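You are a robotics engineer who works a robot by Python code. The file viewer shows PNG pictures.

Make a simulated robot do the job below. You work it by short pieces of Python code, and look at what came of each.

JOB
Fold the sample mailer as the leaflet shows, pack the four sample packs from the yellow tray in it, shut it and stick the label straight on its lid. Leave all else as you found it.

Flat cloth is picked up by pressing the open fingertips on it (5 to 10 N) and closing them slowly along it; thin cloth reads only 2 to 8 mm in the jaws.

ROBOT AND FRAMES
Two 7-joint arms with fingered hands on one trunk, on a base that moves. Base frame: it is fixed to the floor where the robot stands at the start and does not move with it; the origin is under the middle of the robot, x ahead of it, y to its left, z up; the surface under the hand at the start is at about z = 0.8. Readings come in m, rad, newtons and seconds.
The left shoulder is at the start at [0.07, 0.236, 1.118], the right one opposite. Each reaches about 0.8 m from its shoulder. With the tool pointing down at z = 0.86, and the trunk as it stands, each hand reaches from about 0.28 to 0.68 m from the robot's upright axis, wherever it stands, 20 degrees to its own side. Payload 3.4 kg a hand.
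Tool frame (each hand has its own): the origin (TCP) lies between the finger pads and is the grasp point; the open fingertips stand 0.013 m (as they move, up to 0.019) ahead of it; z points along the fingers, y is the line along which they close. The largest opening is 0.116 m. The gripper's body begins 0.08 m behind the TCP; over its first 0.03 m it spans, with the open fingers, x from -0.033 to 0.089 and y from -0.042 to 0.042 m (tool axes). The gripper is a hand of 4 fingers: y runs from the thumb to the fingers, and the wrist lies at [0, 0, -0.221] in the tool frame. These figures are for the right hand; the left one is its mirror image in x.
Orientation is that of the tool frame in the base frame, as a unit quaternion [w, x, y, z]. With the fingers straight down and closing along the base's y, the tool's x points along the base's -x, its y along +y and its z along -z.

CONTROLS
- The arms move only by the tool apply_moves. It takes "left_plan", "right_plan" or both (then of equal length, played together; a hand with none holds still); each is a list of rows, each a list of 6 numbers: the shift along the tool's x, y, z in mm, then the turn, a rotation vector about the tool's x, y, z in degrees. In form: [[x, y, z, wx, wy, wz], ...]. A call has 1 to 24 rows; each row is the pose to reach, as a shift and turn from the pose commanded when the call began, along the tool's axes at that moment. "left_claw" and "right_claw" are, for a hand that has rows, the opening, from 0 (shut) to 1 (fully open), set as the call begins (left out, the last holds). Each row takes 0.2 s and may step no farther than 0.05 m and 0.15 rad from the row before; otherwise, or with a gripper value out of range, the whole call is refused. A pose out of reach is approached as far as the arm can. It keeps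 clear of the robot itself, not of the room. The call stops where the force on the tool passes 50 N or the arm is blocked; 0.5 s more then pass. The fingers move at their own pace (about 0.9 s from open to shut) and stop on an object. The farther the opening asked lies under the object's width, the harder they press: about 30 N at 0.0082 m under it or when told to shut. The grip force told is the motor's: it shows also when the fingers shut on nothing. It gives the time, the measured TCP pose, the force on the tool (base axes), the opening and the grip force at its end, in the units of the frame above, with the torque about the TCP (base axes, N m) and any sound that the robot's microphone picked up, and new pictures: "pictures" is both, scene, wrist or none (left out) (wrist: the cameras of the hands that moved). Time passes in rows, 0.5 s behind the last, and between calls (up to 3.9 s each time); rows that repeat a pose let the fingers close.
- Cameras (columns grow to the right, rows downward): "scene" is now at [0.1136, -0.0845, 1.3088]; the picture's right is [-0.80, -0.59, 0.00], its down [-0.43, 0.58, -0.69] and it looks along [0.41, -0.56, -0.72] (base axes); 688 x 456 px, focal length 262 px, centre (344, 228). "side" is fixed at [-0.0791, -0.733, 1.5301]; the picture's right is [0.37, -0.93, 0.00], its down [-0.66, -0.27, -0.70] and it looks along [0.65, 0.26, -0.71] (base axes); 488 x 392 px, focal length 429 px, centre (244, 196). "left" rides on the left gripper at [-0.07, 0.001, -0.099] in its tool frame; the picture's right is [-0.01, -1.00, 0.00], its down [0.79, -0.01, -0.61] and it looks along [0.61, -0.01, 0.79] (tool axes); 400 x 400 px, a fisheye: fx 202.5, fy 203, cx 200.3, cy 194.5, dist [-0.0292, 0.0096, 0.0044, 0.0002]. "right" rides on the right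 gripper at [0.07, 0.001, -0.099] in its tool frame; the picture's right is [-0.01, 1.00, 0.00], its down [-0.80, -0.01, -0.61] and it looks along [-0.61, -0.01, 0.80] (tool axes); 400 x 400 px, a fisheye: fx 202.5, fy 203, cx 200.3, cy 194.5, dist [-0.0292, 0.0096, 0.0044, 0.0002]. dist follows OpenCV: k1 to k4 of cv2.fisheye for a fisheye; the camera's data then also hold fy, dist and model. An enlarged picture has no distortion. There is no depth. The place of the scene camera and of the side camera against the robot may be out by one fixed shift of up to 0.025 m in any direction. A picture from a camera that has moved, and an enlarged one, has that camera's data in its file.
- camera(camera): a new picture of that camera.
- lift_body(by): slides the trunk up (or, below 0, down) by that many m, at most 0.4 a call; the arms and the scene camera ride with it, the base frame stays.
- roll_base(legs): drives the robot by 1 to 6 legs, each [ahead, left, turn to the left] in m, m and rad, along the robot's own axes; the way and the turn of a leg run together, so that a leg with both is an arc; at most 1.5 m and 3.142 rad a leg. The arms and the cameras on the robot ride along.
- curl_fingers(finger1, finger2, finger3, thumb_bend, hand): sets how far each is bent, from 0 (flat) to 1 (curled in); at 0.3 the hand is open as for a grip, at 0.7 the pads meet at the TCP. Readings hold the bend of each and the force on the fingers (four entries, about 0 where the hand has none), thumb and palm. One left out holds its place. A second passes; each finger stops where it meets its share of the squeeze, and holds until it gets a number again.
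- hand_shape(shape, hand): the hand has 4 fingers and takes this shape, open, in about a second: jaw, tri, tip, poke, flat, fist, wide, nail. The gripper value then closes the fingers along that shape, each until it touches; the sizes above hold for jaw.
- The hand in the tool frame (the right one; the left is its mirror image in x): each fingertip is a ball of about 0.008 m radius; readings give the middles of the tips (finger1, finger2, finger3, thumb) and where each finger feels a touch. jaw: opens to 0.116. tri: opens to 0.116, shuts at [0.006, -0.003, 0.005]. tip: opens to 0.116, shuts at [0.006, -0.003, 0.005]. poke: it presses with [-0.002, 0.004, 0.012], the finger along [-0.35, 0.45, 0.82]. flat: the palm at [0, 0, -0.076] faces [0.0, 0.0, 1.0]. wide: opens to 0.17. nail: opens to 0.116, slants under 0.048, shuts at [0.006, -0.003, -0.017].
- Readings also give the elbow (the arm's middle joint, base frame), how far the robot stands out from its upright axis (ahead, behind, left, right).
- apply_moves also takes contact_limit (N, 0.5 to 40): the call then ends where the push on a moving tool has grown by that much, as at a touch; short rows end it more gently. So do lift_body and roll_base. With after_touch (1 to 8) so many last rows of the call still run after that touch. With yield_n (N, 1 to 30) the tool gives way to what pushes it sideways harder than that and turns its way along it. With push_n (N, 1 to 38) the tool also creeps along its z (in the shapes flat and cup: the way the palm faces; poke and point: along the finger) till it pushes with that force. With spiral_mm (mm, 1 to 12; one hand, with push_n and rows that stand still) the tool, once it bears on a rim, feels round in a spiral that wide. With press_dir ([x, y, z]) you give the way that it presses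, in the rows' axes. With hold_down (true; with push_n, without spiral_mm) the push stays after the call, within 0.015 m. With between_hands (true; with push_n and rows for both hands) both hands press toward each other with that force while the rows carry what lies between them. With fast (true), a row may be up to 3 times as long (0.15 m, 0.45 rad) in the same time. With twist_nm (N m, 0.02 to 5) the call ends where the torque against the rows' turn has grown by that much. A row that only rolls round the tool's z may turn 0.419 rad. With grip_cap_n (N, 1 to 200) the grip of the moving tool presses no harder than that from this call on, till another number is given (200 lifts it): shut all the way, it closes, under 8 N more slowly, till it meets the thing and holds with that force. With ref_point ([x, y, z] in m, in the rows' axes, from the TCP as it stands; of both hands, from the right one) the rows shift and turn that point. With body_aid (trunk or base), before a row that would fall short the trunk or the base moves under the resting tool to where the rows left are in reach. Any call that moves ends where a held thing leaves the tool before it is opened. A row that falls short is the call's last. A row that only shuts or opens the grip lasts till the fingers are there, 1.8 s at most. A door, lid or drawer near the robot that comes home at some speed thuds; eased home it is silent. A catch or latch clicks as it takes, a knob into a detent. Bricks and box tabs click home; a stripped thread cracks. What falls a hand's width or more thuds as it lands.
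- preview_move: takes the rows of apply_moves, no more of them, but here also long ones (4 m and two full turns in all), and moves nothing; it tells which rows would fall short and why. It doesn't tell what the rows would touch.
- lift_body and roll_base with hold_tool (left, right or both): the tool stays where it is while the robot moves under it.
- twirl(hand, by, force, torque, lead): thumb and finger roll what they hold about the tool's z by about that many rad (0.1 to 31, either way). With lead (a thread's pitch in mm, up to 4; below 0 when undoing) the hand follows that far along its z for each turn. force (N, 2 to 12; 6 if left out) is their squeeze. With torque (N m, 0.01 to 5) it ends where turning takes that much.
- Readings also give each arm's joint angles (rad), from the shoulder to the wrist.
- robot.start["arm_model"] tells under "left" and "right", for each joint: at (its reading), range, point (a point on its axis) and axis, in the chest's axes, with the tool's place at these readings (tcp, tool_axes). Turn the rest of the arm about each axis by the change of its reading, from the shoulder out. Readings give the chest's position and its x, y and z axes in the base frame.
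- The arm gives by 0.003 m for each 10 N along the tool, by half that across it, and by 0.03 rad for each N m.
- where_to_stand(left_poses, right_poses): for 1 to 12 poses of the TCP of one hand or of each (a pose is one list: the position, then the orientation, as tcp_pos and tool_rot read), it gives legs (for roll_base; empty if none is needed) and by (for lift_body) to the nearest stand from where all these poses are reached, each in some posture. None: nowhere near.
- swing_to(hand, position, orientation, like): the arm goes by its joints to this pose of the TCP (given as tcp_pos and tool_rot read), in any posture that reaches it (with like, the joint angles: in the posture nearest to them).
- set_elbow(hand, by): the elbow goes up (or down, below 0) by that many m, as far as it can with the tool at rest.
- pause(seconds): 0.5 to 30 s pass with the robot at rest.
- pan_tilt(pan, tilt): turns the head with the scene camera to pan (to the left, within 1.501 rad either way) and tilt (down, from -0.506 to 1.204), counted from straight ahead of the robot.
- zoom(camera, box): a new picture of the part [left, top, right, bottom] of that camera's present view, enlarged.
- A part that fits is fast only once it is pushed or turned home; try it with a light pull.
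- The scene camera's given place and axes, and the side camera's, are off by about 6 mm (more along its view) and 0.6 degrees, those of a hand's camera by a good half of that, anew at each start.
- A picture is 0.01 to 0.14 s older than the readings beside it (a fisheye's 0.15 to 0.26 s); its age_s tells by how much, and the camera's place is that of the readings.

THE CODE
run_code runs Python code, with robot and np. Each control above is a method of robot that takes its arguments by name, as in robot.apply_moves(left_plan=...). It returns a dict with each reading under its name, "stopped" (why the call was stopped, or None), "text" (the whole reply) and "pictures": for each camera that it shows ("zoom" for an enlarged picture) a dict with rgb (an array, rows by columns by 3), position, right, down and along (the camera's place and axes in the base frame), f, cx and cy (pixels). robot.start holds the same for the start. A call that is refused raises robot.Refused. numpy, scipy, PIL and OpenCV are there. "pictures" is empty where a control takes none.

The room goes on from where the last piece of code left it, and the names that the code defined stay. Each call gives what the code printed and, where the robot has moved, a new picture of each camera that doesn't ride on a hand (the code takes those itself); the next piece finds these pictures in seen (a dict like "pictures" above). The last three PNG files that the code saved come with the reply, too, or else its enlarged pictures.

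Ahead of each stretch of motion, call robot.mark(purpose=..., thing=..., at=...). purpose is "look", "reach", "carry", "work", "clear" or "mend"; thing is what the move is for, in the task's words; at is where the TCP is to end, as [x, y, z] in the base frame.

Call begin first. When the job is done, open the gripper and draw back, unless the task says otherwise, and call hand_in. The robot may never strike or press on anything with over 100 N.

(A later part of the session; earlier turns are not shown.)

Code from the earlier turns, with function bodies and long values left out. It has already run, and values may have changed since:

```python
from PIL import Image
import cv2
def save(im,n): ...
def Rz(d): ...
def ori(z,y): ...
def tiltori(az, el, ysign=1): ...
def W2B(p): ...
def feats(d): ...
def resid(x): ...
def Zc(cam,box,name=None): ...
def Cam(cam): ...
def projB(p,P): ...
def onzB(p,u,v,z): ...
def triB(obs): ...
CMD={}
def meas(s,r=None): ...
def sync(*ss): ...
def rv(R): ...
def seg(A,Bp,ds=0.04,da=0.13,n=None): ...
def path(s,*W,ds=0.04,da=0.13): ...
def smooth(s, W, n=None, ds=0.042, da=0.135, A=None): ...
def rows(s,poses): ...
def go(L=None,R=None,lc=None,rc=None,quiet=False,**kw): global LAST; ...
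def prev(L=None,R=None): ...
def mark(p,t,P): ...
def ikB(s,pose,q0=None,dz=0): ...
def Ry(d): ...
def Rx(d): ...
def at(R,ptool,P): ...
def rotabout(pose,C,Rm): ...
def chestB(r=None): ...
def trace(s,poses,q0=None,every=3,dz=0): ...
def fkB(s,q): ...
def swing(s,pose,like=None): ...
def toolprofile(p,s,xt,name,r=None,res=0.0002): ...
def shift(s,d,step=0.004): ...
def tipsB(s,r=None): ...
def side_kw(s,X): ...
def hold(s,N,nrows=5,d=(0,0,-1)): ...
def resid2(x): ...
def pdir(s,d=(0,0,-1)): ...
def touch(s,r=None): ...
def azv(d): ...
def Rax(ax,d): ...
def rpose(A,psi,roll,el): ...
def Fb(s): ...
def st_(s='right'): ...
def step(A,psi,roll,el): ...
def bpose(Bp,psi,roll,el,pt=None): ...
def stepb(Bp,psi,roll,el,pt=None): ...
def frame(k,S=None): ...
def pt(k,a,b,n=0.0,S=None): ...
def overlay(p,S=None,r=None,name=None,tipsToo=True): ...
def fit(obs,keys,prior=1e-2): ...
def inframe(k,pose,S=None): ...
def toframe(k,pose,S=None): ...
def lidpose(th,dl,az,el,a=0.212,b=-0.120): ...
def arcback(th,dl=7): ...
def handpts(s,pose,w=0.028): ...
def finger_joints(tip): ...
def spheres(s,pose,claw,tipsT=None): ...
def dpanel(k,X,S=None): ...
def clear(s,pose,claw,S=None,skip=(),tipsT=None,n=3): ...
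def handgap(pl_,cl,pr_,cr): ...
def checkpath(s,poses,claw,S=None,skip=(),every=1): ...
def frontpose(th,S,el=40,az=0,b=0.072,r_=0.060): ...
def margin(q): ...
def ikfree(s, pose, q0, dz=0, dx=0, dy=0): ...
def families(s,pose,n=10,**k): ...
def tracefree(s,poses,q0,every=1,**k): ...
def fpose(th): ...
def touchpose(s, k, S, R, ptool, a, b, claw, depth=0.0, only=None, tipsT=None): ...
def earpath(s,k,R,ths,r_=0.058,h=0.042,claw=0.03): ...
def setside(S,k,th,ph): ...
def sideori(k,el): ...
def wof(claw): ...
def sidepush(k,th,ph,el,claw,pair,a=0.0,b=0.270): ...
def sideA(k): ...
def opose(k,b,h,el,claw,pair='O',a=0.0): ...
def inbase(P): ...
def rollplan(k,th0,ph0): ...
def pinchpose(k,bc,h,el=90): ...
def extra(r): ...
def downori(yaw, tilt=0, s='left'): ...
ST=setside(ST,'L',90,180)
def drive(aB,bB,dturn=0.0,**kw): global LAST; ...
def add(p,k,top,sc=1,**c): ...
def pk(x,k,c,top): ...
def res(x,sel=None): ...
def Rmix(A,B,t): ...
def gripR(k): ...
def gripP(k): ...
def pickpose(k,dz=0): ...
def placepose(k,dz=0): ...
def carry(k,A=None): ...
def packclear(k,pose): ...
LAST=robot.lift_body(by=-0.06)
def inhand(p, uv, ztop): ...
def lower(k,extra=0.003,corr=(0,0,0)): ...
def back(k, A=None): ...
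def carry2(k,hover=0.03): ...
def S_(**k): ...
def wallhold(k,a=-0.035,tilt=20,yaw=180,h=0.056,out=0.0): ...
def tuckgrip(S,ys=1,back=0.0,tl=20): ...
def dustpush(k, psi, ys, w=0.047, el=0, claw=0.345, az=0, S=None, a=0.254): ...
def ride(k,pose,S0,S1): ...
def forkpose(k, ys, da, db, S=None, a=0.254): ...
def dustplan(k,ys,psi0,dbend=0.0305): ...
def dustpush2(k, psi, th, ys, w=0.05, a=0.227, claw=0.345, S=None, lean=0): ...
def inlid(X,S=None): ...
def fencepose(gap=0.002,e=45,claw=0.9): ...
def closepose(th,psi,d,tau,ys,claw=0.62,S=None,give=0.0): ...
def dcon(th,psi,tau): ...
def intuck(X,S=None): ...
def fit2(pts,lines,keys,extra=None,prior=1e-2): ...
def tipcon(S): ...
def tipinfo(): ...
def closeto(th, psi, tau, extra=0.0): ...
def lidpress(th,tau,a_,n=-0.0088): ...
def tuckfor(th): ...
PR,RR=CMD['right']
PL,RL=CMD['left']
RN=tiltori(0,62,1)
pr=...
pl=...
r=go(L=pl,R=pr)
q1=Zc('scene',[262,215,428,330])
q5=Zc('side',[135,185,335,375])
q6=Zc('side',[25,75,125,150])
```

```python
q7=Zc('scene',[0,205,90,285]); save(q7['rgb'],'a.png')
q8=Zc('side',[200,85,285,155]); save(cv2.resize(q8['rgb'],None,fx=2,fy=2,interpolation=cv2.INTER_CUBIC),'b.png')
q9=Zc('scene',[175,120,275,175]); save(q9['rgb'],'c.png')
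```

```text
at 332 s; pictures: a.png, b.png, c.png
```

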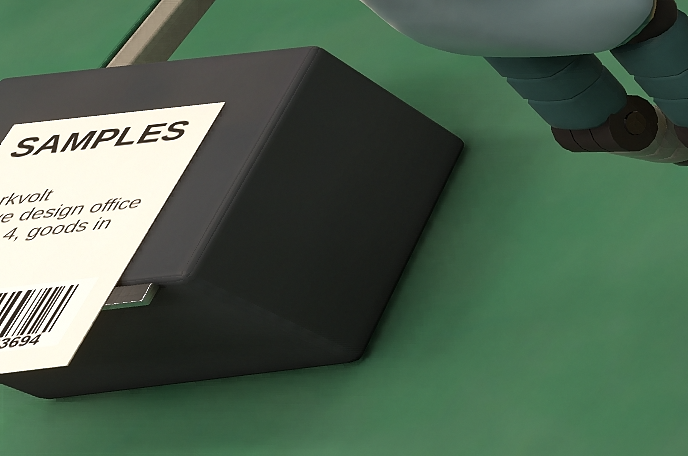

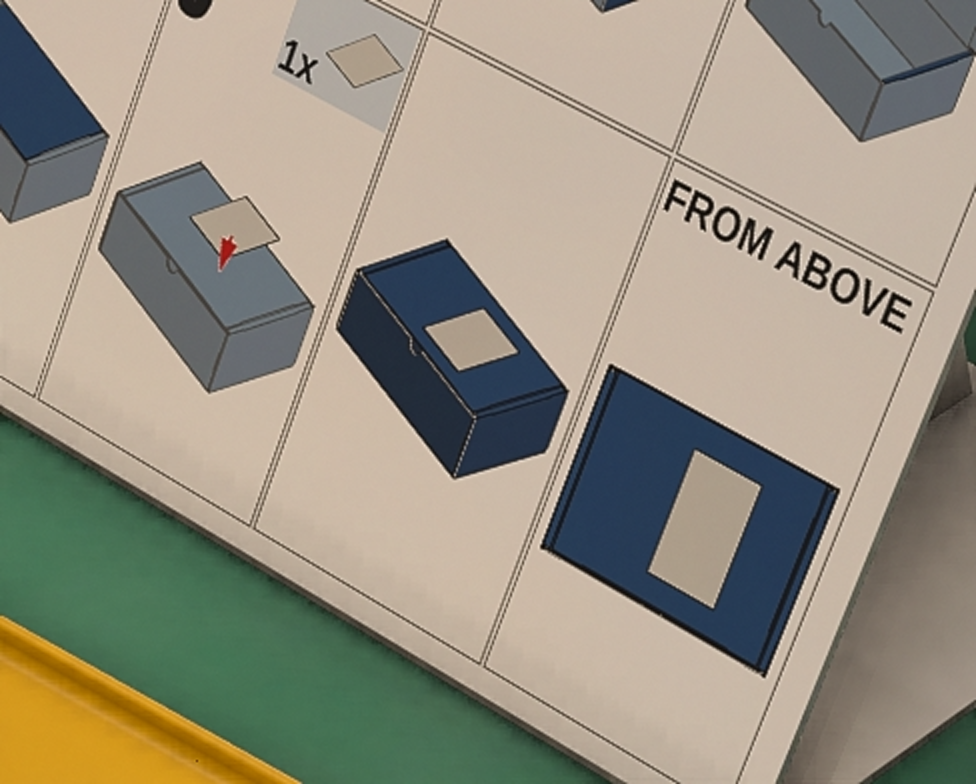

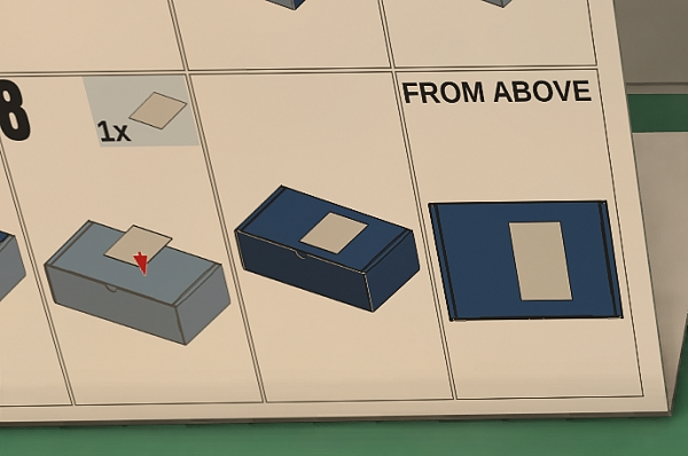

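```python
for box,lab in ((((429,203),(607,201),(623,319),(450,321)),((510,223),(560,222),(572,300),(521,300))),(((611,365),(839,490),(766,676),(542,547)),((696,450),(761,486),(713,608),(647,571)))):
    H=cv2.getPerspectiveTransform(np.float32(box),np.float32([(0.086,0.131),(0.086,-0.131),(-0.086,-0.131),(-0.086,0.131)]))
    X=cv2.perspectiveTransform(np.float32([lab]),H)[0]; print(np.round(X,4).tolist(),np.round(X.mean(0),4))
T={'FR':((225,102),(627,283)),'NR':((68,366),(292,470)),'FL':((15,124),(460,197)),'top NR':((186,279),(443,442)),'bot NR':((360,361),(514,652)),'bar R':((142,306),(397,453))}
LB={}
for k_,(a_,b_) in T.items():
    X,r_=triB([(q7,*a_),(q6,b_[0]/2,b_[1]/2)]); LB[k_]=X; print(k_,X,np.round(r_,1).tolist())
for z in (0.868,0.872,0.876): print(z,[np.round(onzB(q6,u/2,v/2,z),4).tolist() for u,v in ((460,197),(627,283),(292,470),(124,374))])
T={'lidFL':((83,362),(163,285)),'lidFR':((585,369),(511,626)),'lidBL':((126,63),(421,98)),'lidBR':((554,68),(777,378)),'spFR':((612,375),(527,638)),'spFL':((55,366),(143,270))}
for k_,(a_,b_) in T.items():
    X,r_=triB([(q1,*a_),(q5,b_[0]/2,b_[1]/2)]); print(k_,X,np.round(r_,1).tolist())
```

```text
[[0.056299999356269836, 0.016699999570846558], [0.05689999833703041, -0.05739999935030937], [-0.0568000003695488, -0.05810000002384186], [-0.05590000003576279, 0.01860000006854534]] [ 0.0001 -0.02  ]
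[[0.05649999901652336, 0.017500000074505806], [0.05649999901652336, -0.057100001722574234], [-0.05730000138282776, -0.05660000070929527], [-0.05779999867081642, 0.01979999989271164]] [-0.0005 -0.0191]
FR [0.0369 0.7841 0.8706] [[1.0, 1.4], [0.5, -1.0]]
NR [-0.0751  0.7773  0.8642] [[-0.1, 0.6], [0.5, -0.2]]
FL [0.0249 0.8551 0.8741] [[1.4, 1.6], [0.4, -1.1]]
top NR [-0.044   0.7463  0.8727] [[0.1, -0.6], [-0.0, 0.4]]
bot NR [-0.0427  0.7494  0.7979] [[0.1, 0.4], [0.4, -0.2]]
bar R [-0.0412  0.7909  0.8461] [[0.1, 0.1], [0.2, -0.0]]
0.868 [[0.0281, 0.8641, 0.868], [0.038, 0.7873, 0.868], [-0.0773, 0.7713, 0.868], [-0.0873, 0.8484, 0.868]]
0.872 [[0.0255, 0.8574, 0.872], [0.0353, 0.7811, 0.872], [-0.0792, 0.7652, 0.872], [-0.0892, 0.8418, 0.872]]
0.876 [[0.0229, 0.8508, 0.876], [0.0327, 0.7749, 0.876], [-0.0812, 0.7591, 0.876], [-0.0911, 0.8353, 0.876]]
lidFL [-0.1645  0.2121  0.8744] [[-0.2, 1.7], [0.7, -0.5]]
lidFR [-0.171  -0.0249  0.8721] [[0.0, 2.1], [0.9, -0.9]]
lidBL [-0.0025  0.2059  0.8843] [[0.2, 1.0], [0.3, -0.4]]
lidBR [-0.0068 -0.0303  0.8803] [[0.1, 1.1], [0.4, -0.6]]
spFR [-0.1744 -0.0356  0.8793] [[0.1, -1.5], [-0.5, 0.6]]
spFL [-0.1666  0.2245  0.8765] [[-0.1, 1.3], [0.6, -0.4]]
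at 332 s; pictures: none, as the robot has not moved
```

```python
ST.update(a=-0.0835,b=0.0915,yaw=-2.0,lid=92)
LYAW=7.6; LNEAR=np.array([-0.084,0.8045,0.871])
def labelpick(back=0.0,pitch=0,depth=0.010):
    R=tiltori(LYAW,pitch,1); return at(R,[0,0,0.005+back],LNEAR+depth*azv(LYAW))
def labelplace(phi=24,up=0.0,depth=0.010):
    F=pt('base',0.057,-0.020,0); F[2]=0.8815+up; R=tiltori(ST['yaw'],phi,1)
    return at(R,[0,0,0.005+0.114-depth],F)
def rpress(a_,z,tau=12,claw=0.1,b_=-0.020):
    Y=Rz(ST['yaw']); t=np.radians(tau); R1=ori(Y@[np.sin(t),0,-np.cos(t)],Y@[-np.cos(t),0,-np.sin(t)])
    P=pt('base',a_,b_,0); P[2]=z+0.008
    return at(R1,[0,wof(claw),0.005],P)
print(azv(LYAW),LAST['left_joint angles'],LAST['right_joint angles'])
print(np.round(labelpick()[0],3),np.round(labelplace()[0],3),clear('left',labelplace(),0.0,n=3),handgap(labelplace(),0.0,rpress(0.049,0.885),0.1))
for ar,br,dz in ((-0.58,0.12,-0.08),(-0.60,0.14,-0.06),(-0.62,0.15,-0.08),(-0.60,0.17,0)):
    kw=dict(dx=ar+0.459,dy=br-0.094,dz=dz); print('stand',ar,br,dz)
    A0=(CMD['left'][0]+[kw['dx'],kw['dy'],dz],CMD['left'][1])
    pth=smooth('left',[labelpick(0.07),labelpick()],A=A0,ds=0.05,da=0.2)
    q=tracefree('left',pth,LAST['left_joint angles'],every=50,**kw)
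    pth=smooth('left',[(labelpick()[0]+[-0.04,-0.02,0.06],labelpick()[1]),(np.array([-0.14,0.45,0.96]),tiltori(0,12,1)),labelplace(24,0.03),labelplace()],A=labelpick(),ds=0.05,da=0.2)
    q=tracefree('left',pth,q,every=5,**kw)
    print('  right'); tracefree('right',[rpress(0.049,0.885),rpress(-0.05,0.878)],LAST['right_joint angles'],**kw)
```

```text
[0.99121554 0.13225639 0.        ] [2.105, 1.634, -2.169, 2.087, -1.878, 1.096, 0.546] [1.684, 1.203, -1.672, 2.218, 1.63, -1.567, -2.096]
[-0.079  0.805  0.871] [-0.127  0.073  0.926] [(14.8, 'front', 'pip1'), (18.8, 'lid', 'pip0'), (18.8, 'tuck', 'pip1')] (30.9, 'tip2', 'pip0')
stand -0.58 0.12 -0.08
    0 [ 1.88  1.79 -1.97  2.1  -1.92  0.98  0.43] 0.0 0.42 [-0.53  0.63  1.08]
    12 [ 0.55  1.51 -1.39  1.1   1.38  0.85 -2.71] 0.001 0.29 [-0.48  0.63  1.07]
    0 [ 1.23  1.7  -1.98  1.31  1.33  0.78 -2.75] 0.001 0.25 [-0.52  0.63  1.1 ]
    5 [ 1.95  2.25 -2.17  1.98  0.51  0.12 -2.44] 0.001 0.31 [-0.64  0.59  1.03]
    10 [ 0.29  2.07 -1.07  2.5  -0.99 -0.88 -0.56] 0.267 0.01 [-0.52  0.61  1.21]
    15 [-1.14  2.56  0.96  2.5   0.46 -1.7  -1.01] 0.456 0.01 [-0.28  0.49  1.19]
    20 [-1.14  2.56  1.1   2.39  0.48 -1.04 -1.15] 1.071 0.01 [-0.28  0.49  1.19]
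    22 [-1.14  2.56  1.02  2.36  0.43 -0.91 -1.11] 1.257 0.01 [-0.28  0.49  1.19]
  right
    0 [ 1.68  0.32 -1.69  1.38  1.51 -1.41 -2.05] 0.0 0.6 [-0.25 -0.18  1.13]
    1 [ 1.77  0.46 -1.76  1.85  1.5  -1.39 -1.72] 0.0 0.62 [-0.26 -0.21  1.15]
stand -0.6 0.14 -0.06
    0 [ 1.86  1.77 -1.97  2.08 -1.93  0.95  0.44] 0.0 0.43 [-0.55  0.65  1.11]
    11 [ 0.33  1.43 -1.1   1.08  1.34  0.79 -2.78] 0.001 0.23 [-0.49  0.64  1.07]
    0 [ 0.62  1.62 -1.45  1.31  1.49  0.82 -2.86] 0.001 0.14 [-0.51  0.65  1.11]
    5 [ 2.15  2.27 -2.34  1.98  0.38  0.05 -2.42] 0.001 0.22 [-0.65  0.6   1.02]
    10 [ 0.6   1.83 -1.28  2.5  -0.71 -0.86 -0.98] 0.108 0.01 [-0.54  0.65  1.16]
    15 [-0.    0.38 -0.68  2.49 -0.57 -1.29 -2.4 ] 0.0 0.02 [-0.5   0.46  0.86]
    20 [ 0.43 -0.04 -1.09  2.   -0.65 -1.61 -2.25] 0.0 0.36 [-0.4   0.34  0.88]
    22 [ 0.44 -0.02 -1.13  1.94 -0.63 -1.58 -2.16] 0.0 0.38 [-0.4   0.34  0.88]
  right
    0 [ 1.6   0.33 -1.64  1.3   1.44 -1.41 -2.13] 0.0 0.6 [-0.27 -0.16  1.13]
    1 [ 1.65  0.51 -1.71  1.8   1.41 -1.41 -1.8 ] 0.0 0.6 [-0.28 -0.21  1.14]
stand -0.62 0.15 -0.08
    0 [ 1.87  1.76 -1.97  2.07 -1.93  0.94  0.44] 0.0 0.44 [-0.57  0.66  1.09]
    10 [ 1.11  1.46 -1.92  1.14 -1.64 -0.79  0.31] 0.0 0.65 [-0.5   0.66  1.07]
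    0 [ 1.19  1.64 -1.9   1.36 -1.69 -0.7   0.25] 0.0 0.67 [-0.54  0.66  1.09]
    5 [ 1.38  1.96 -1.88  2.   -1.32 -0.41 -0.36] 0.0 0.51 [-0.62  0.65  1.11]
    10 [ 0.44  1.8  -1.    2.5  -0.52 -0.85 -1.08] 0.09 0.01 [-0.55  0.66  1.15]
    15 [-1.14  2.56  0.88  2.45  0.25 -1.56 -0.99] 0.036 0.01 [-0.32  0.52  1.19]
    20 [-1.14  2.56  1.08  2.24  0.46 -0.81 -1.2 ] 1.376 0.01 [-0.32  0.52  1.19]
    22 [-1.14  2.56  1.01  2.21  0.42 -0.69 -1.16] 1.6 0.01 [-0.32  0.52  1.19]
  right
    0 [ 1.65  0.31 -1.66  1.19  1.5  -1.41 -2.22] 0.0 0.6 [-0.29 -0.14  1.12]
    1 [ 1.7   0.51 -1.71  1.73  1.47 -1.41 -1.89] 0.0 0.59 [-0.31 -0.2   1.13]
stand -0.6 0.17 0
    0 [ 1.81  1.77 -1.97  2.09 -1.97  0.89  0.47] 0.0 0.42 [-0.55  0.68  1.17]
    10 [ 0.82  1.28 -1.85  0.99 -1.51 -0.99  0.26] 0.0 0.71 [-0.45  0.66  1.11]
    0 [ 0.81  1.48 -1.77  1.26 -1.53 -0.95  0.16] 0.0 0.79 [-0.49  0.68  1.14]
    5 [ 0.8   1.79 -1.68  1.94 -1.32 -0.82 -0.3 ] 0.0 0.57 [-0.55  0.68  1.2 ]
    10 [ 0.78  1.57 -1.6   2.43 -0.75 -1.03 -1.11] 0.0 0.08 [-0.51  0.68  1.16]
    15 [ 0.33  0.61 -1.11  2.32 -0.62 -1.41 -1.92] 0.0 0.2 [-0.44  0.54  0.96]
    20 [ 0.48 -0.03 -1.22  1.81 -0.65 -1.55 -2.02] 0.0 0.37 [-0.39  0.37  0.95]
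    22 [ 0.51 -0.02 -1.28  1.73 -0.61 -1.53 -1.92] 0.0 0.38 [-0.39  0.37  0.95]
  right
    0 [ 1.48  0.41 -1.65  1.33  1.34 -1.32 -2.16] 0.0 0.69 [-0.27 -0.15  1.16]
    1 [ 1.51  0.59 -1.74  1.83  1.27 -1.33 -1.83] 0.0 0.68 [-0.29 -0.2   1.17]
at 332 s; pictures: none, as the robot has not moved
```

```python
mark('reach','label on its dispenser',CMD['left'][0]+[-0.141,0.076,0])
r=drive(-0.60,0.17)
q7=Zc('scene',[30,150,150,250]); save(q7['rgb'],'a.png')
pL=Cam('left'); save(cv2.resize(pL['rgb'],None,fx=2,fy=2),'b.png')
```

```text
leg [-0.142  0.074  0.   ]
t 333.8 stopped None
left P [-0.1282  0.5679  0.9651] z [ 0.47  0.   -0.88] y [-0.88 -0.01 -0.47] F [ 0.1 -0.1  0.1] w 0.1026 g 0.1 ff [0.0, 0.0, 0.1, 0.0, 0.0, 0.0]
right P [-0.2323 -0.072   0.9709] z [-0.03 -0.   -1.  ] y [-1.    0.04  0.03] F [ 0.7 -0.3  0.1] w 0.0715 g 0.0 ff [0.0, 0.1, 0.1, 0.0, 0.0, 0.1]
[-0.604  0.17   0.   ] [-0.1026, -0.2559, -0.4]
at 334 s; pictures: scene, side, a.png, b.png
```

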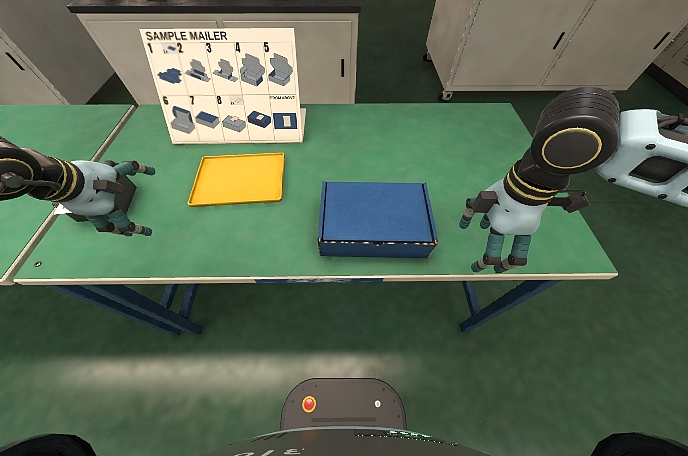

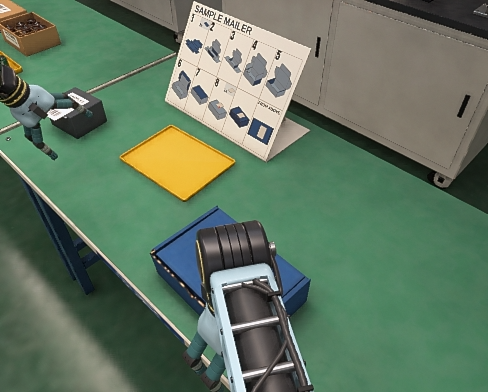

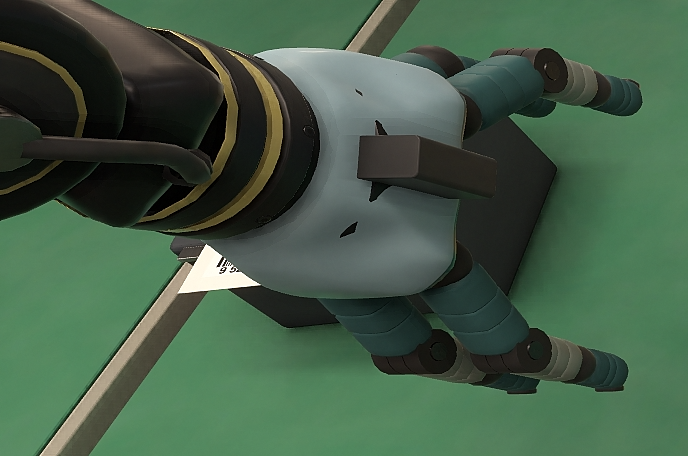

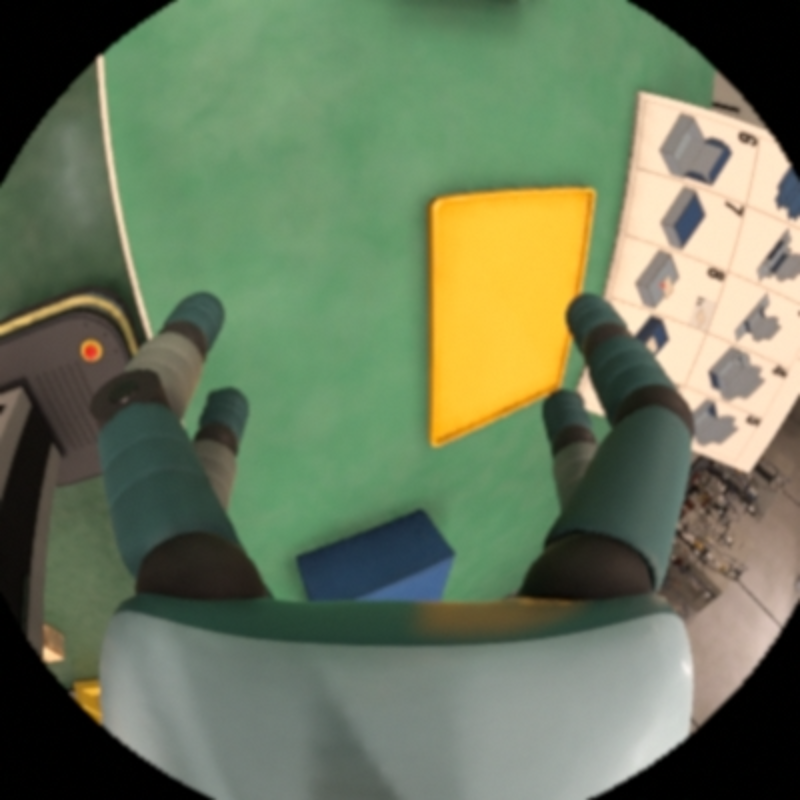

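```python
pre=labelpick(0.045,8); pre=(pre[0]+[0,0,0.008],pre[1]); P,R=CMD['left']
pl=smooth('left',[(np.array([-0.145,0.70,0.925]),Rmix(R,pre[1],0.62)),(pre[0]+[-0.015,-0.012,0.008],Rmix(R,pre[1],0.96)),pre],ds=0.03,da=0.11)
print(len(pl),np.round(pre[0],3),sorted([(clear('left',p_,0.3,n=1)[0],i) for i,p_ in enumerate(pl)])[:2])
tracefree('left',pl,LAST['left_joint angles'],every=3)
rr=prev(L=pl)
if 'every row is in reach' in rr['text']:
    r=go(L=pl,lc=0.3); print(r['left_joint angles'])
    pL=Cam('left'); save(cv2.resize(pL['rgb'],None,fx=2,fy=2),'a.png')
    q7=Zc('scene',[40,165,150,240]); save(q7['rgb'],'b.png')
    q6=Zc('side',[10,75,120,160]); save(cv2.resize(q6['rgb'],None,fx=2,fy=2,interpolation=cv2.INTER_CUBIC),'c.png')
```

```text
10 [-0.123  0.799  0.886] [((32.7, 'table', 'pip0'), 9), ((45.6, 'table', 'pip1'), 8)]
    0 [ 1.85  1.73 -1.97  2.13 -1.97  0.97  0.54] 0.0 0.38 [-0.55  0.68  1.17]
    3 [ 1.62  1.94 -1.97  2.1  -2.26  0.46  0.6 ] 0.0 0.42 [-0.6   0.67  1.17]
    6 [ 2.03  2.08 -2.42  1.82 -2.28  0.04  0.36] 0.001 0.15 [-0.63  0.66  1.11]
    9 [ 1.    1.54 -1.97  1.33 -1.56 -0.81  0.17] 0.0 0.6 [-0.51  0.68  1.16]
every row is in reach
left fingertips at the last pose, as now bent (base frame): [[0.581, 0.164, 0.825], [0.572, 0.127, 0.826], [0.589, 0.123, 0.945], [0.597, 0.16, 0.945]]
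t 336.7 stopped None
left P [-0.1235  0.8005  0.8844] z [ 0.98  0.13 -0.14] y [-0.14 -0.02 -0.99] F [0.5 0.4 0.1] w 0.0343 g 0.1 ff [0.1, 0.1, 0.1, 0.1, 0.0, 0.0]
right P [-0.2315 -0.0721  0.9695] z [-0.03 -0.   -1.  ] y [-1.    0.04  0.03] F [-0.1  0.9  0.3] w 0.0715 g 0.0 ff [0.0, 0.0, 0.0, 0.1, 0.0, 0.0]
  > left joints allow a turn about the tool's z of: [3.142, -2.793]
[1.555, 1.51, -2.58, 1.319, -1.518, -0.857, 0.185]
at 337 s; pictures: scene, side, a.png, b.png, c.png
```

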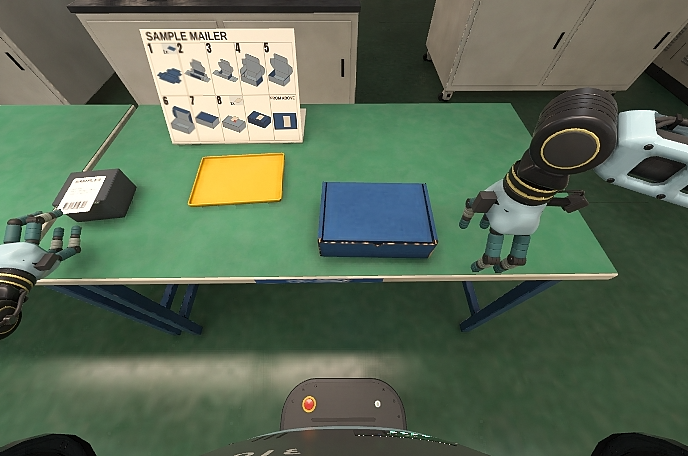

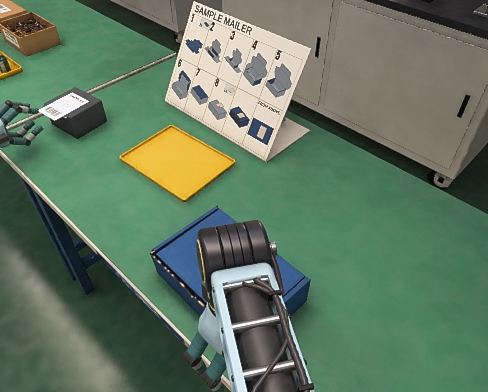

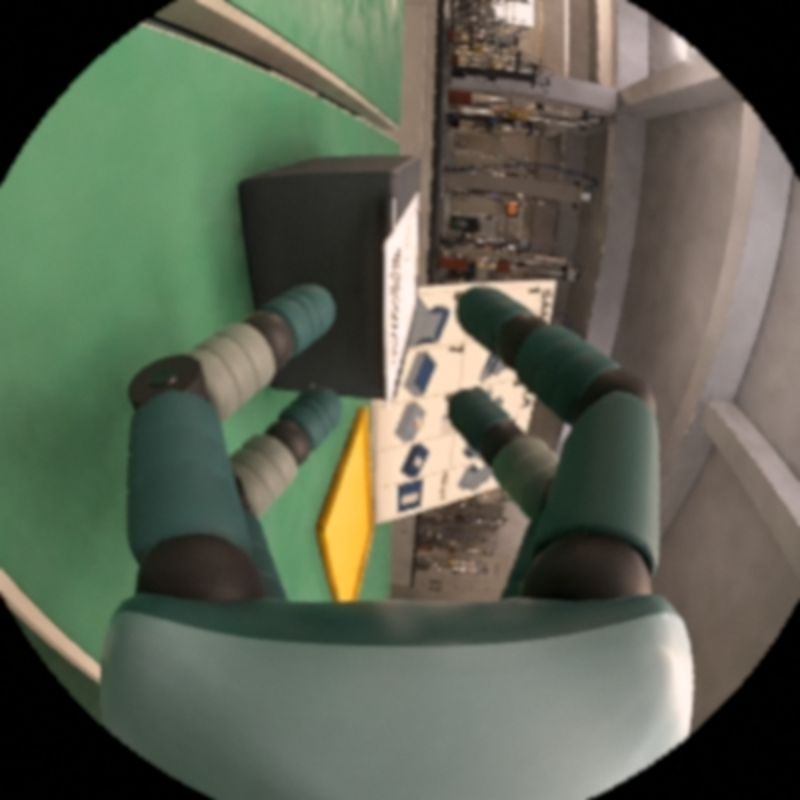

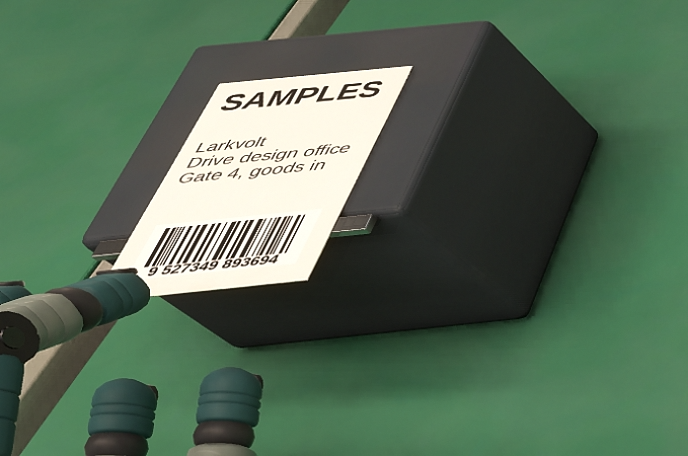

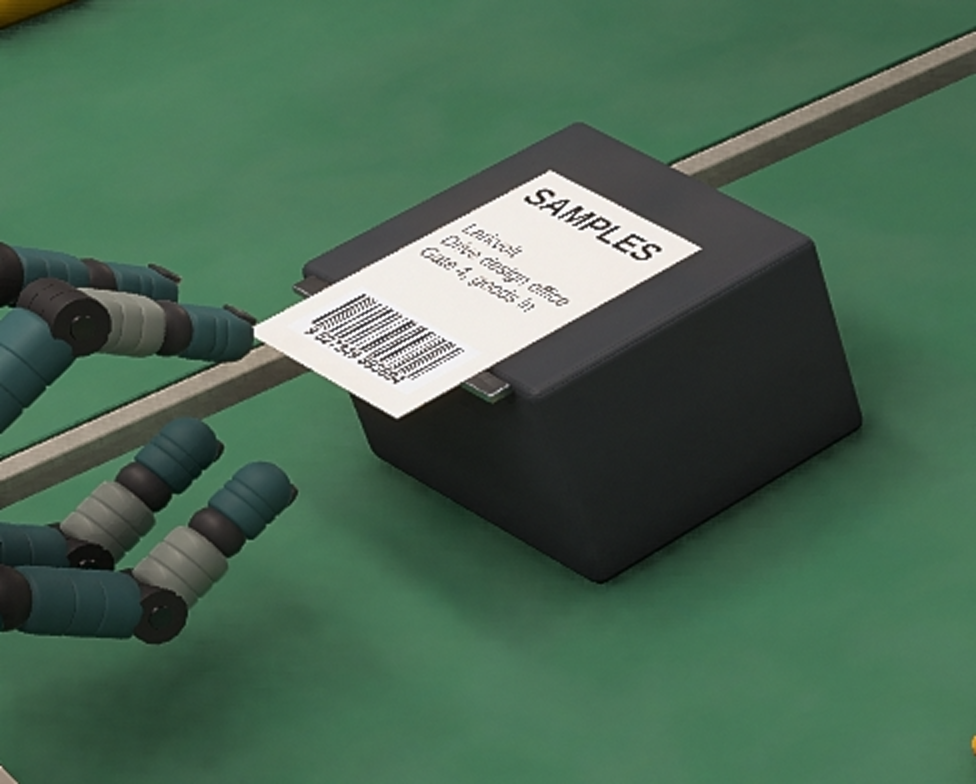

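```python
sc=Cam('scene'); sd=Cam('side'); lf=Cam('left')
def labcorners(LN=None,yaw=None):
    LN=LNEAR if LN is None else LN; yaw=LYAW if yaw is None else yaw
    u=azv(yaw); v=azv(yaw+90)
    return np.array([LN+0.038*v,LN-0.038*v,LN+0.114*u-0.038*v,LN+0.114*u+0.038*v]) # NL NR FR FL
C=labcorners()
for n,p in (('scene',sc),('side',sd),('left',lf)):
    print(n,np.round([projB(p,c) for c in C],1).tolist(), W2B(p['position']))
save(np.array(Image.fromarray(sc['rgb']).resize((1376,912))),'sc.png')
save(np.array(Image.fromarray(sd['rgb']).resize((976,784))),'sd.png')
save(np.array(Image.fromarray(lf['rgb']).resize((800,800))),'lf.png')
```

```text
scene [[54.0, 215.8], [88.8, 212.1], [105.9, 177.4], [74.5, 180.5]] [-0.45905233  0.17059263  1.36436996]
side [[37.9, 110.9], [54.9, 120.5], [88.8, 101.7], [71.8, 93.1]] [-0.41210262 -0.26403801  1.54721382]
left [[189.5, 110.7], [191.2, 196.9], [206.3, 145.7], [207.4, 90.4]] [-0.2307876   0.85714468  0.89831136]
at 337 s; pictures: sc.png, sd.png, lf.png
```

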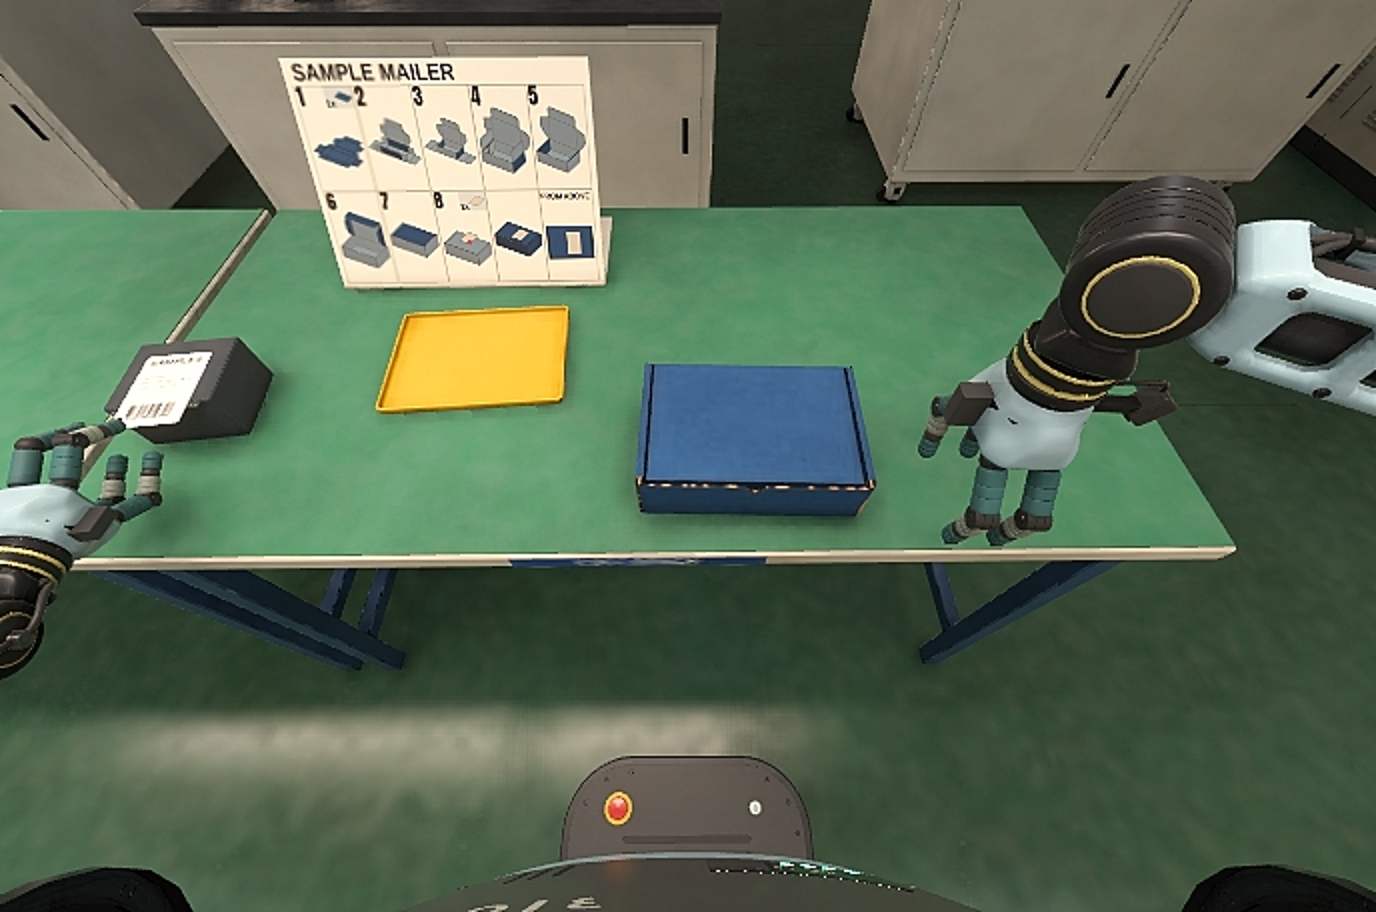

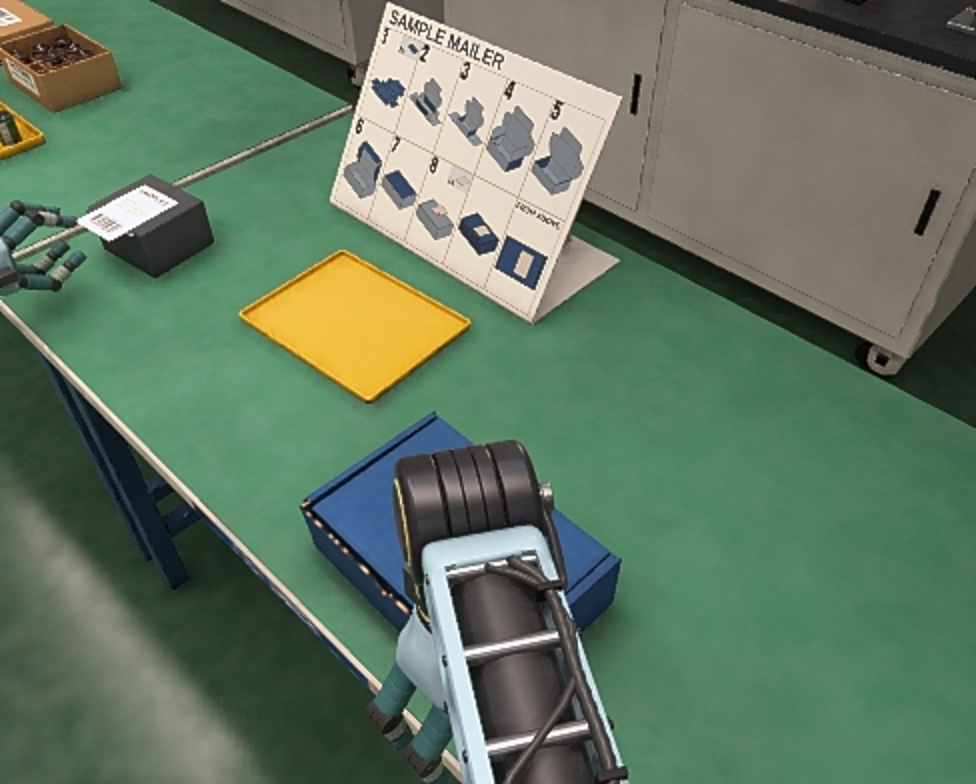

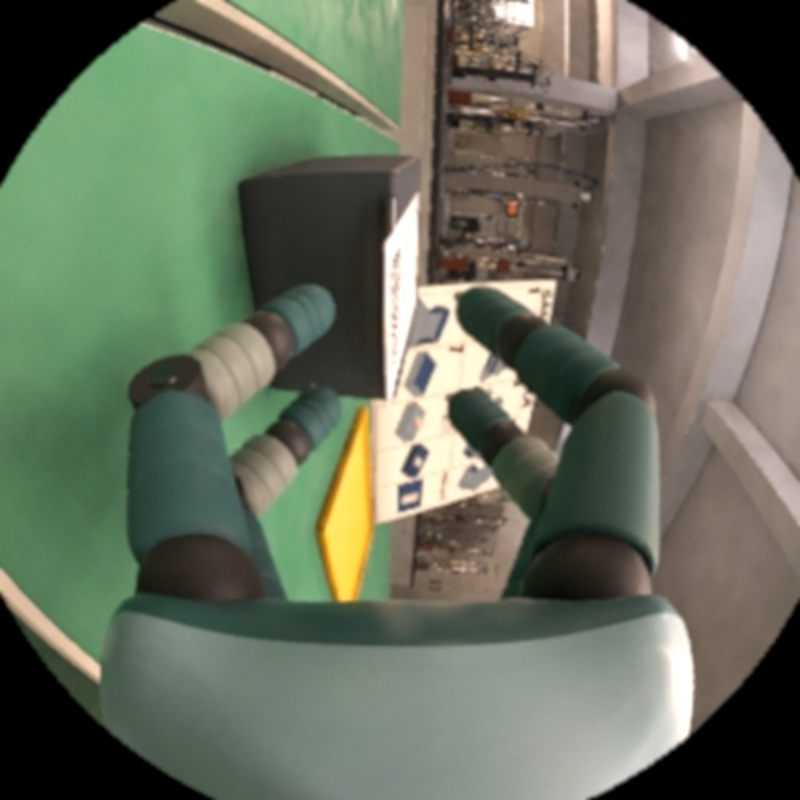

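```python
z1=Zc('scene',[40,165,130,225]); z2=Zc('side',[25,80,105,130]); z3=Zc('left',[150,80,250,215])
def dr(p,pts,name,k=1,col=(255,0,0)):
    im=Image.fromarray(p['rgb']); im=im.resize((im.width*k,im.height*k),Image.LANCZOS)
    from PIL import ImageDraw
    d=ImageDraw.Draw(im)
    for P in pts:
        u,v=projB(p,P); u=(u+0.5)*k-0.5; v=(v+0.5)*k-0.5
        d.line([u-4,v,u+4,v],fill=col); d.line([u,v-4,u,v+4],fill=col)
    im.save(name); print(name,im.size)
dr(z1,C,'z1.png',2); dr(z2,C,'z2.png',2); dr(z3,list(C)+list(tipsB('left')),'z3.png',2)
print(tipsB('left'))
```

```text
z1.png (1376, 912)
z2.png (976, 784)
z3.png (800, 800)
[[-0.12442426  0.81906016  0.85834007]
 [-0.11971607  0.78145281  0.8579155 ]
 [-0.11234328  0.78255073  0.90877262]
 [-0.11724728  0.82033443  0.90871702]]
at 337 s; pictures: z1.png, z2.png, z3.png
```

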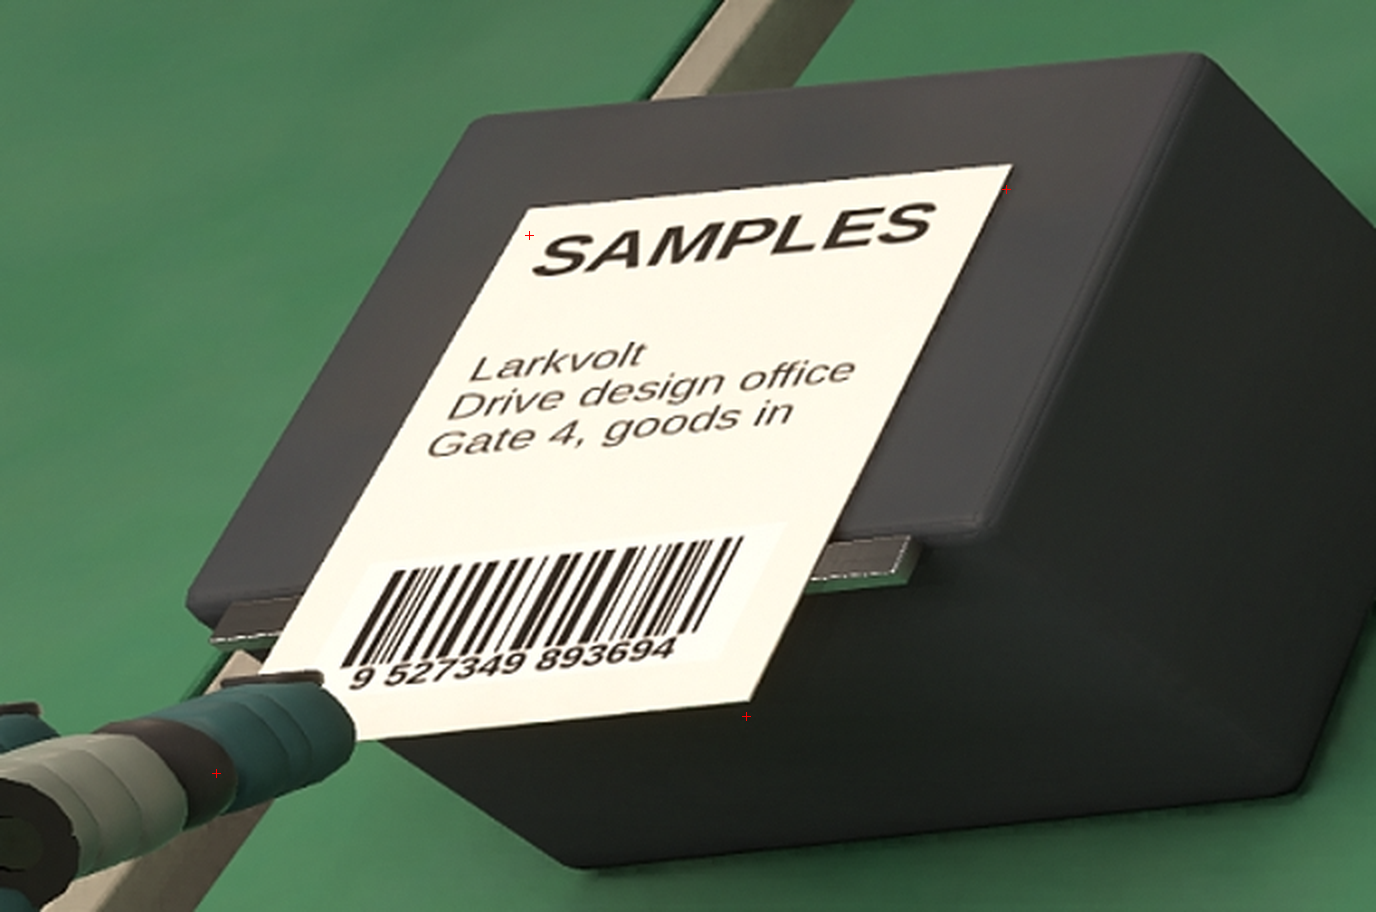

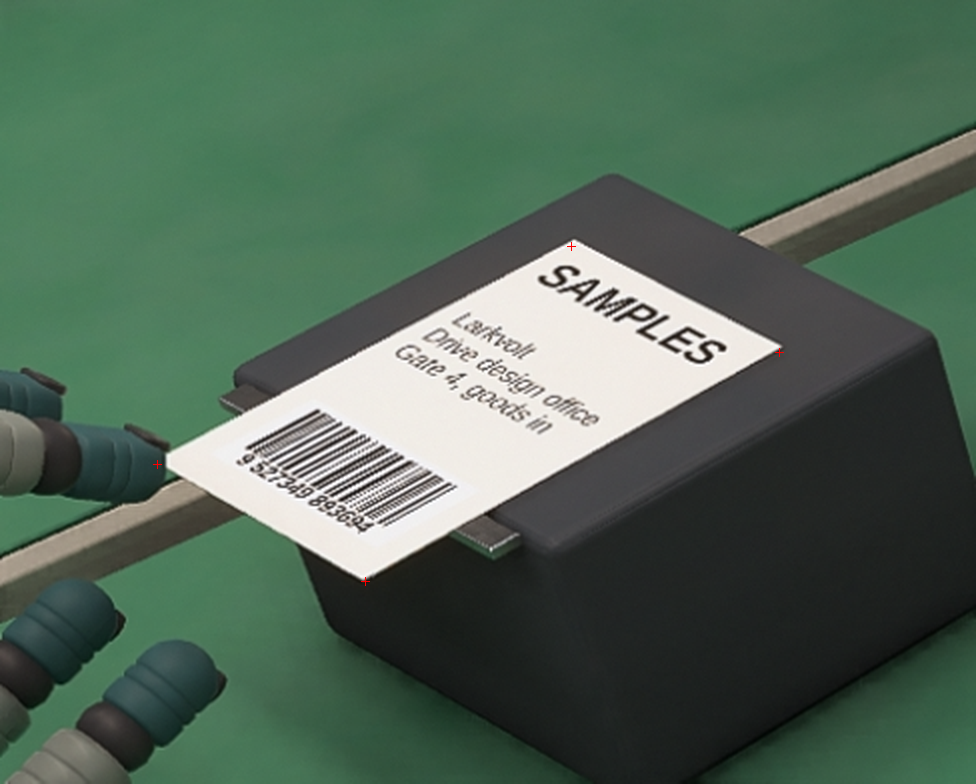

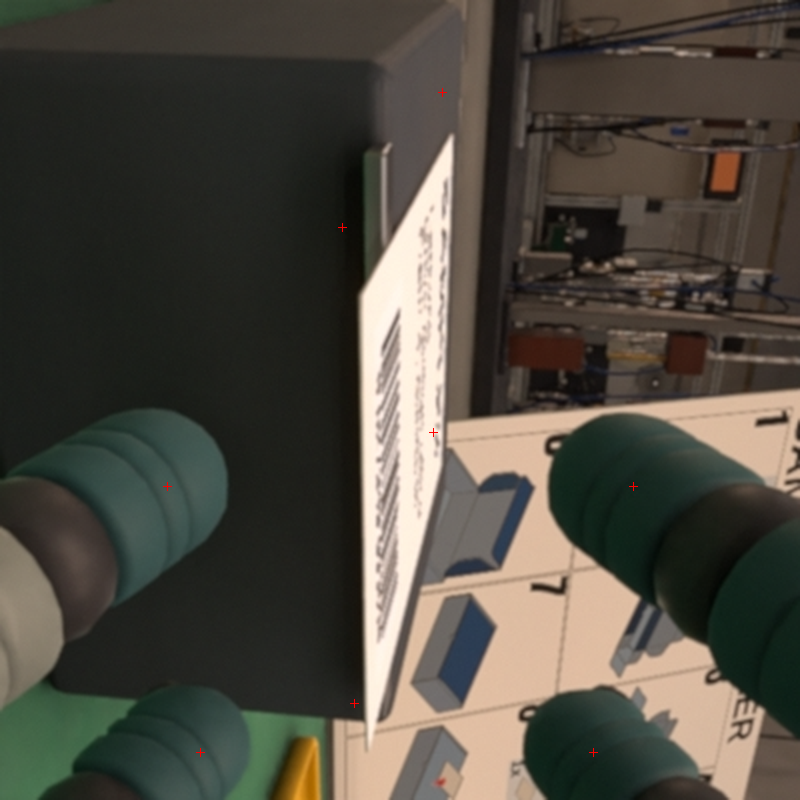

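```python
h=lambda p,u,v:(p,(u+0.5)/2-0.5,(v+0.5)/2-0.5)
obs={'NL':[h(z2,163,460),h(z3,360,295)],
 'NR':[h(z1,749,701),h(z2,365,580),h(z3,369,752)],
 'FR':[h(z1,1012,164),h(z2,782,347),h(z3,443,470)],
 'FL':[h(z1,527,209),h(z2,574,240),h(z3,453,134)]}
for k,o in obs.items():
    print(k,triB(o))
    if len(o)==3: print('   sc+sd',triB(o[:2]),' sc+lf',triB([o[0],o[2]]),' sd+lf',triB(o[1:]))
# fingertips as seen by the side & scene cameras
T=tipsB('left')
print([np.round(np.array(projB(z2,t))*2,0) for t in T]); print([np.round(np.array(projB(z1,t))*2,0) for t in T])
dr(z2,T,'z2.png',2); dr(z1,T,'z1.png',2)
```

```text
NL (array([-0.0897,  0.8349,  0.8745]), [array([1.1, 2.7]), array([ 4.1, -2.2])])
NR (array([-0.0811,  0.76  ,  0.8756]), [array([5. , 4.2]), array([0. , 0.6]), array([ 4.9, -2.8])])
   sc+sd (array([-0.0802,  0.7615,  0.8756]), [array([1.7, 2. ]), array([ 0.2, -1.6])])  sc+lf (array([-0.0813,  0.76  ,  0.8755]), [array([4.9, 4.8]), array([ 4.6, -2.6])])  sd+lf (array([-0.0814,  0.7596,  0.8749]), [array([0.5, 2.6]), array([ 2.8, -1.6])])
FR (array([0.0321, 0.7743, 0.8762]), [array([5.8, 5.4]), array([1., 1.]), array([ 4.6, -2.4])])
   sc+sd (array([0.0322, 0.7744, 0.8777]), [array([2.1, 2.3]), array([ 0. , -1.9])])  sc+lf (array([0.0323, 0.7741, 0.876 ]), [array([7. , 5.5]), array([ 4.1, -2.3])])  sd+lf (array([0.0317, 0.7738, 0.8753]), [array([1.2, 3.4]), array([ 2.7, -1.4])])
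FL (array([0.023 , 0.8509, 0.8758]), [array([6.6, 5.1]), array([1.3, 0.4]), array([ 5.1, -3.1])])
   sc+sd (array([0.0227, 0.8506, 0.8774]), [array([2.7, 2.4]), array([-0.1, -2.1])])  sc+lf (array([0.0235, 0.8508, 0.8755]), [array([8.1, 4.6]), array([ 4.7, -3.1])])  sd+lf (array([0.0225, 0.8503, 0.8749]), [array([1.5, 2.9]), array([ 2.9, -1.7])])
[array([ 77., 618.]), array([179., 681.]), array([129., 470.]), array([ 24., 410.])]
[array([ 307., 1010.]), array([577., 983.]), array([296., 744.]), array([  7., 774.])]
z2.png (976, 784)
z1.png (1376, 912)
at 337 s; pictures: z2.png, z1.png
```

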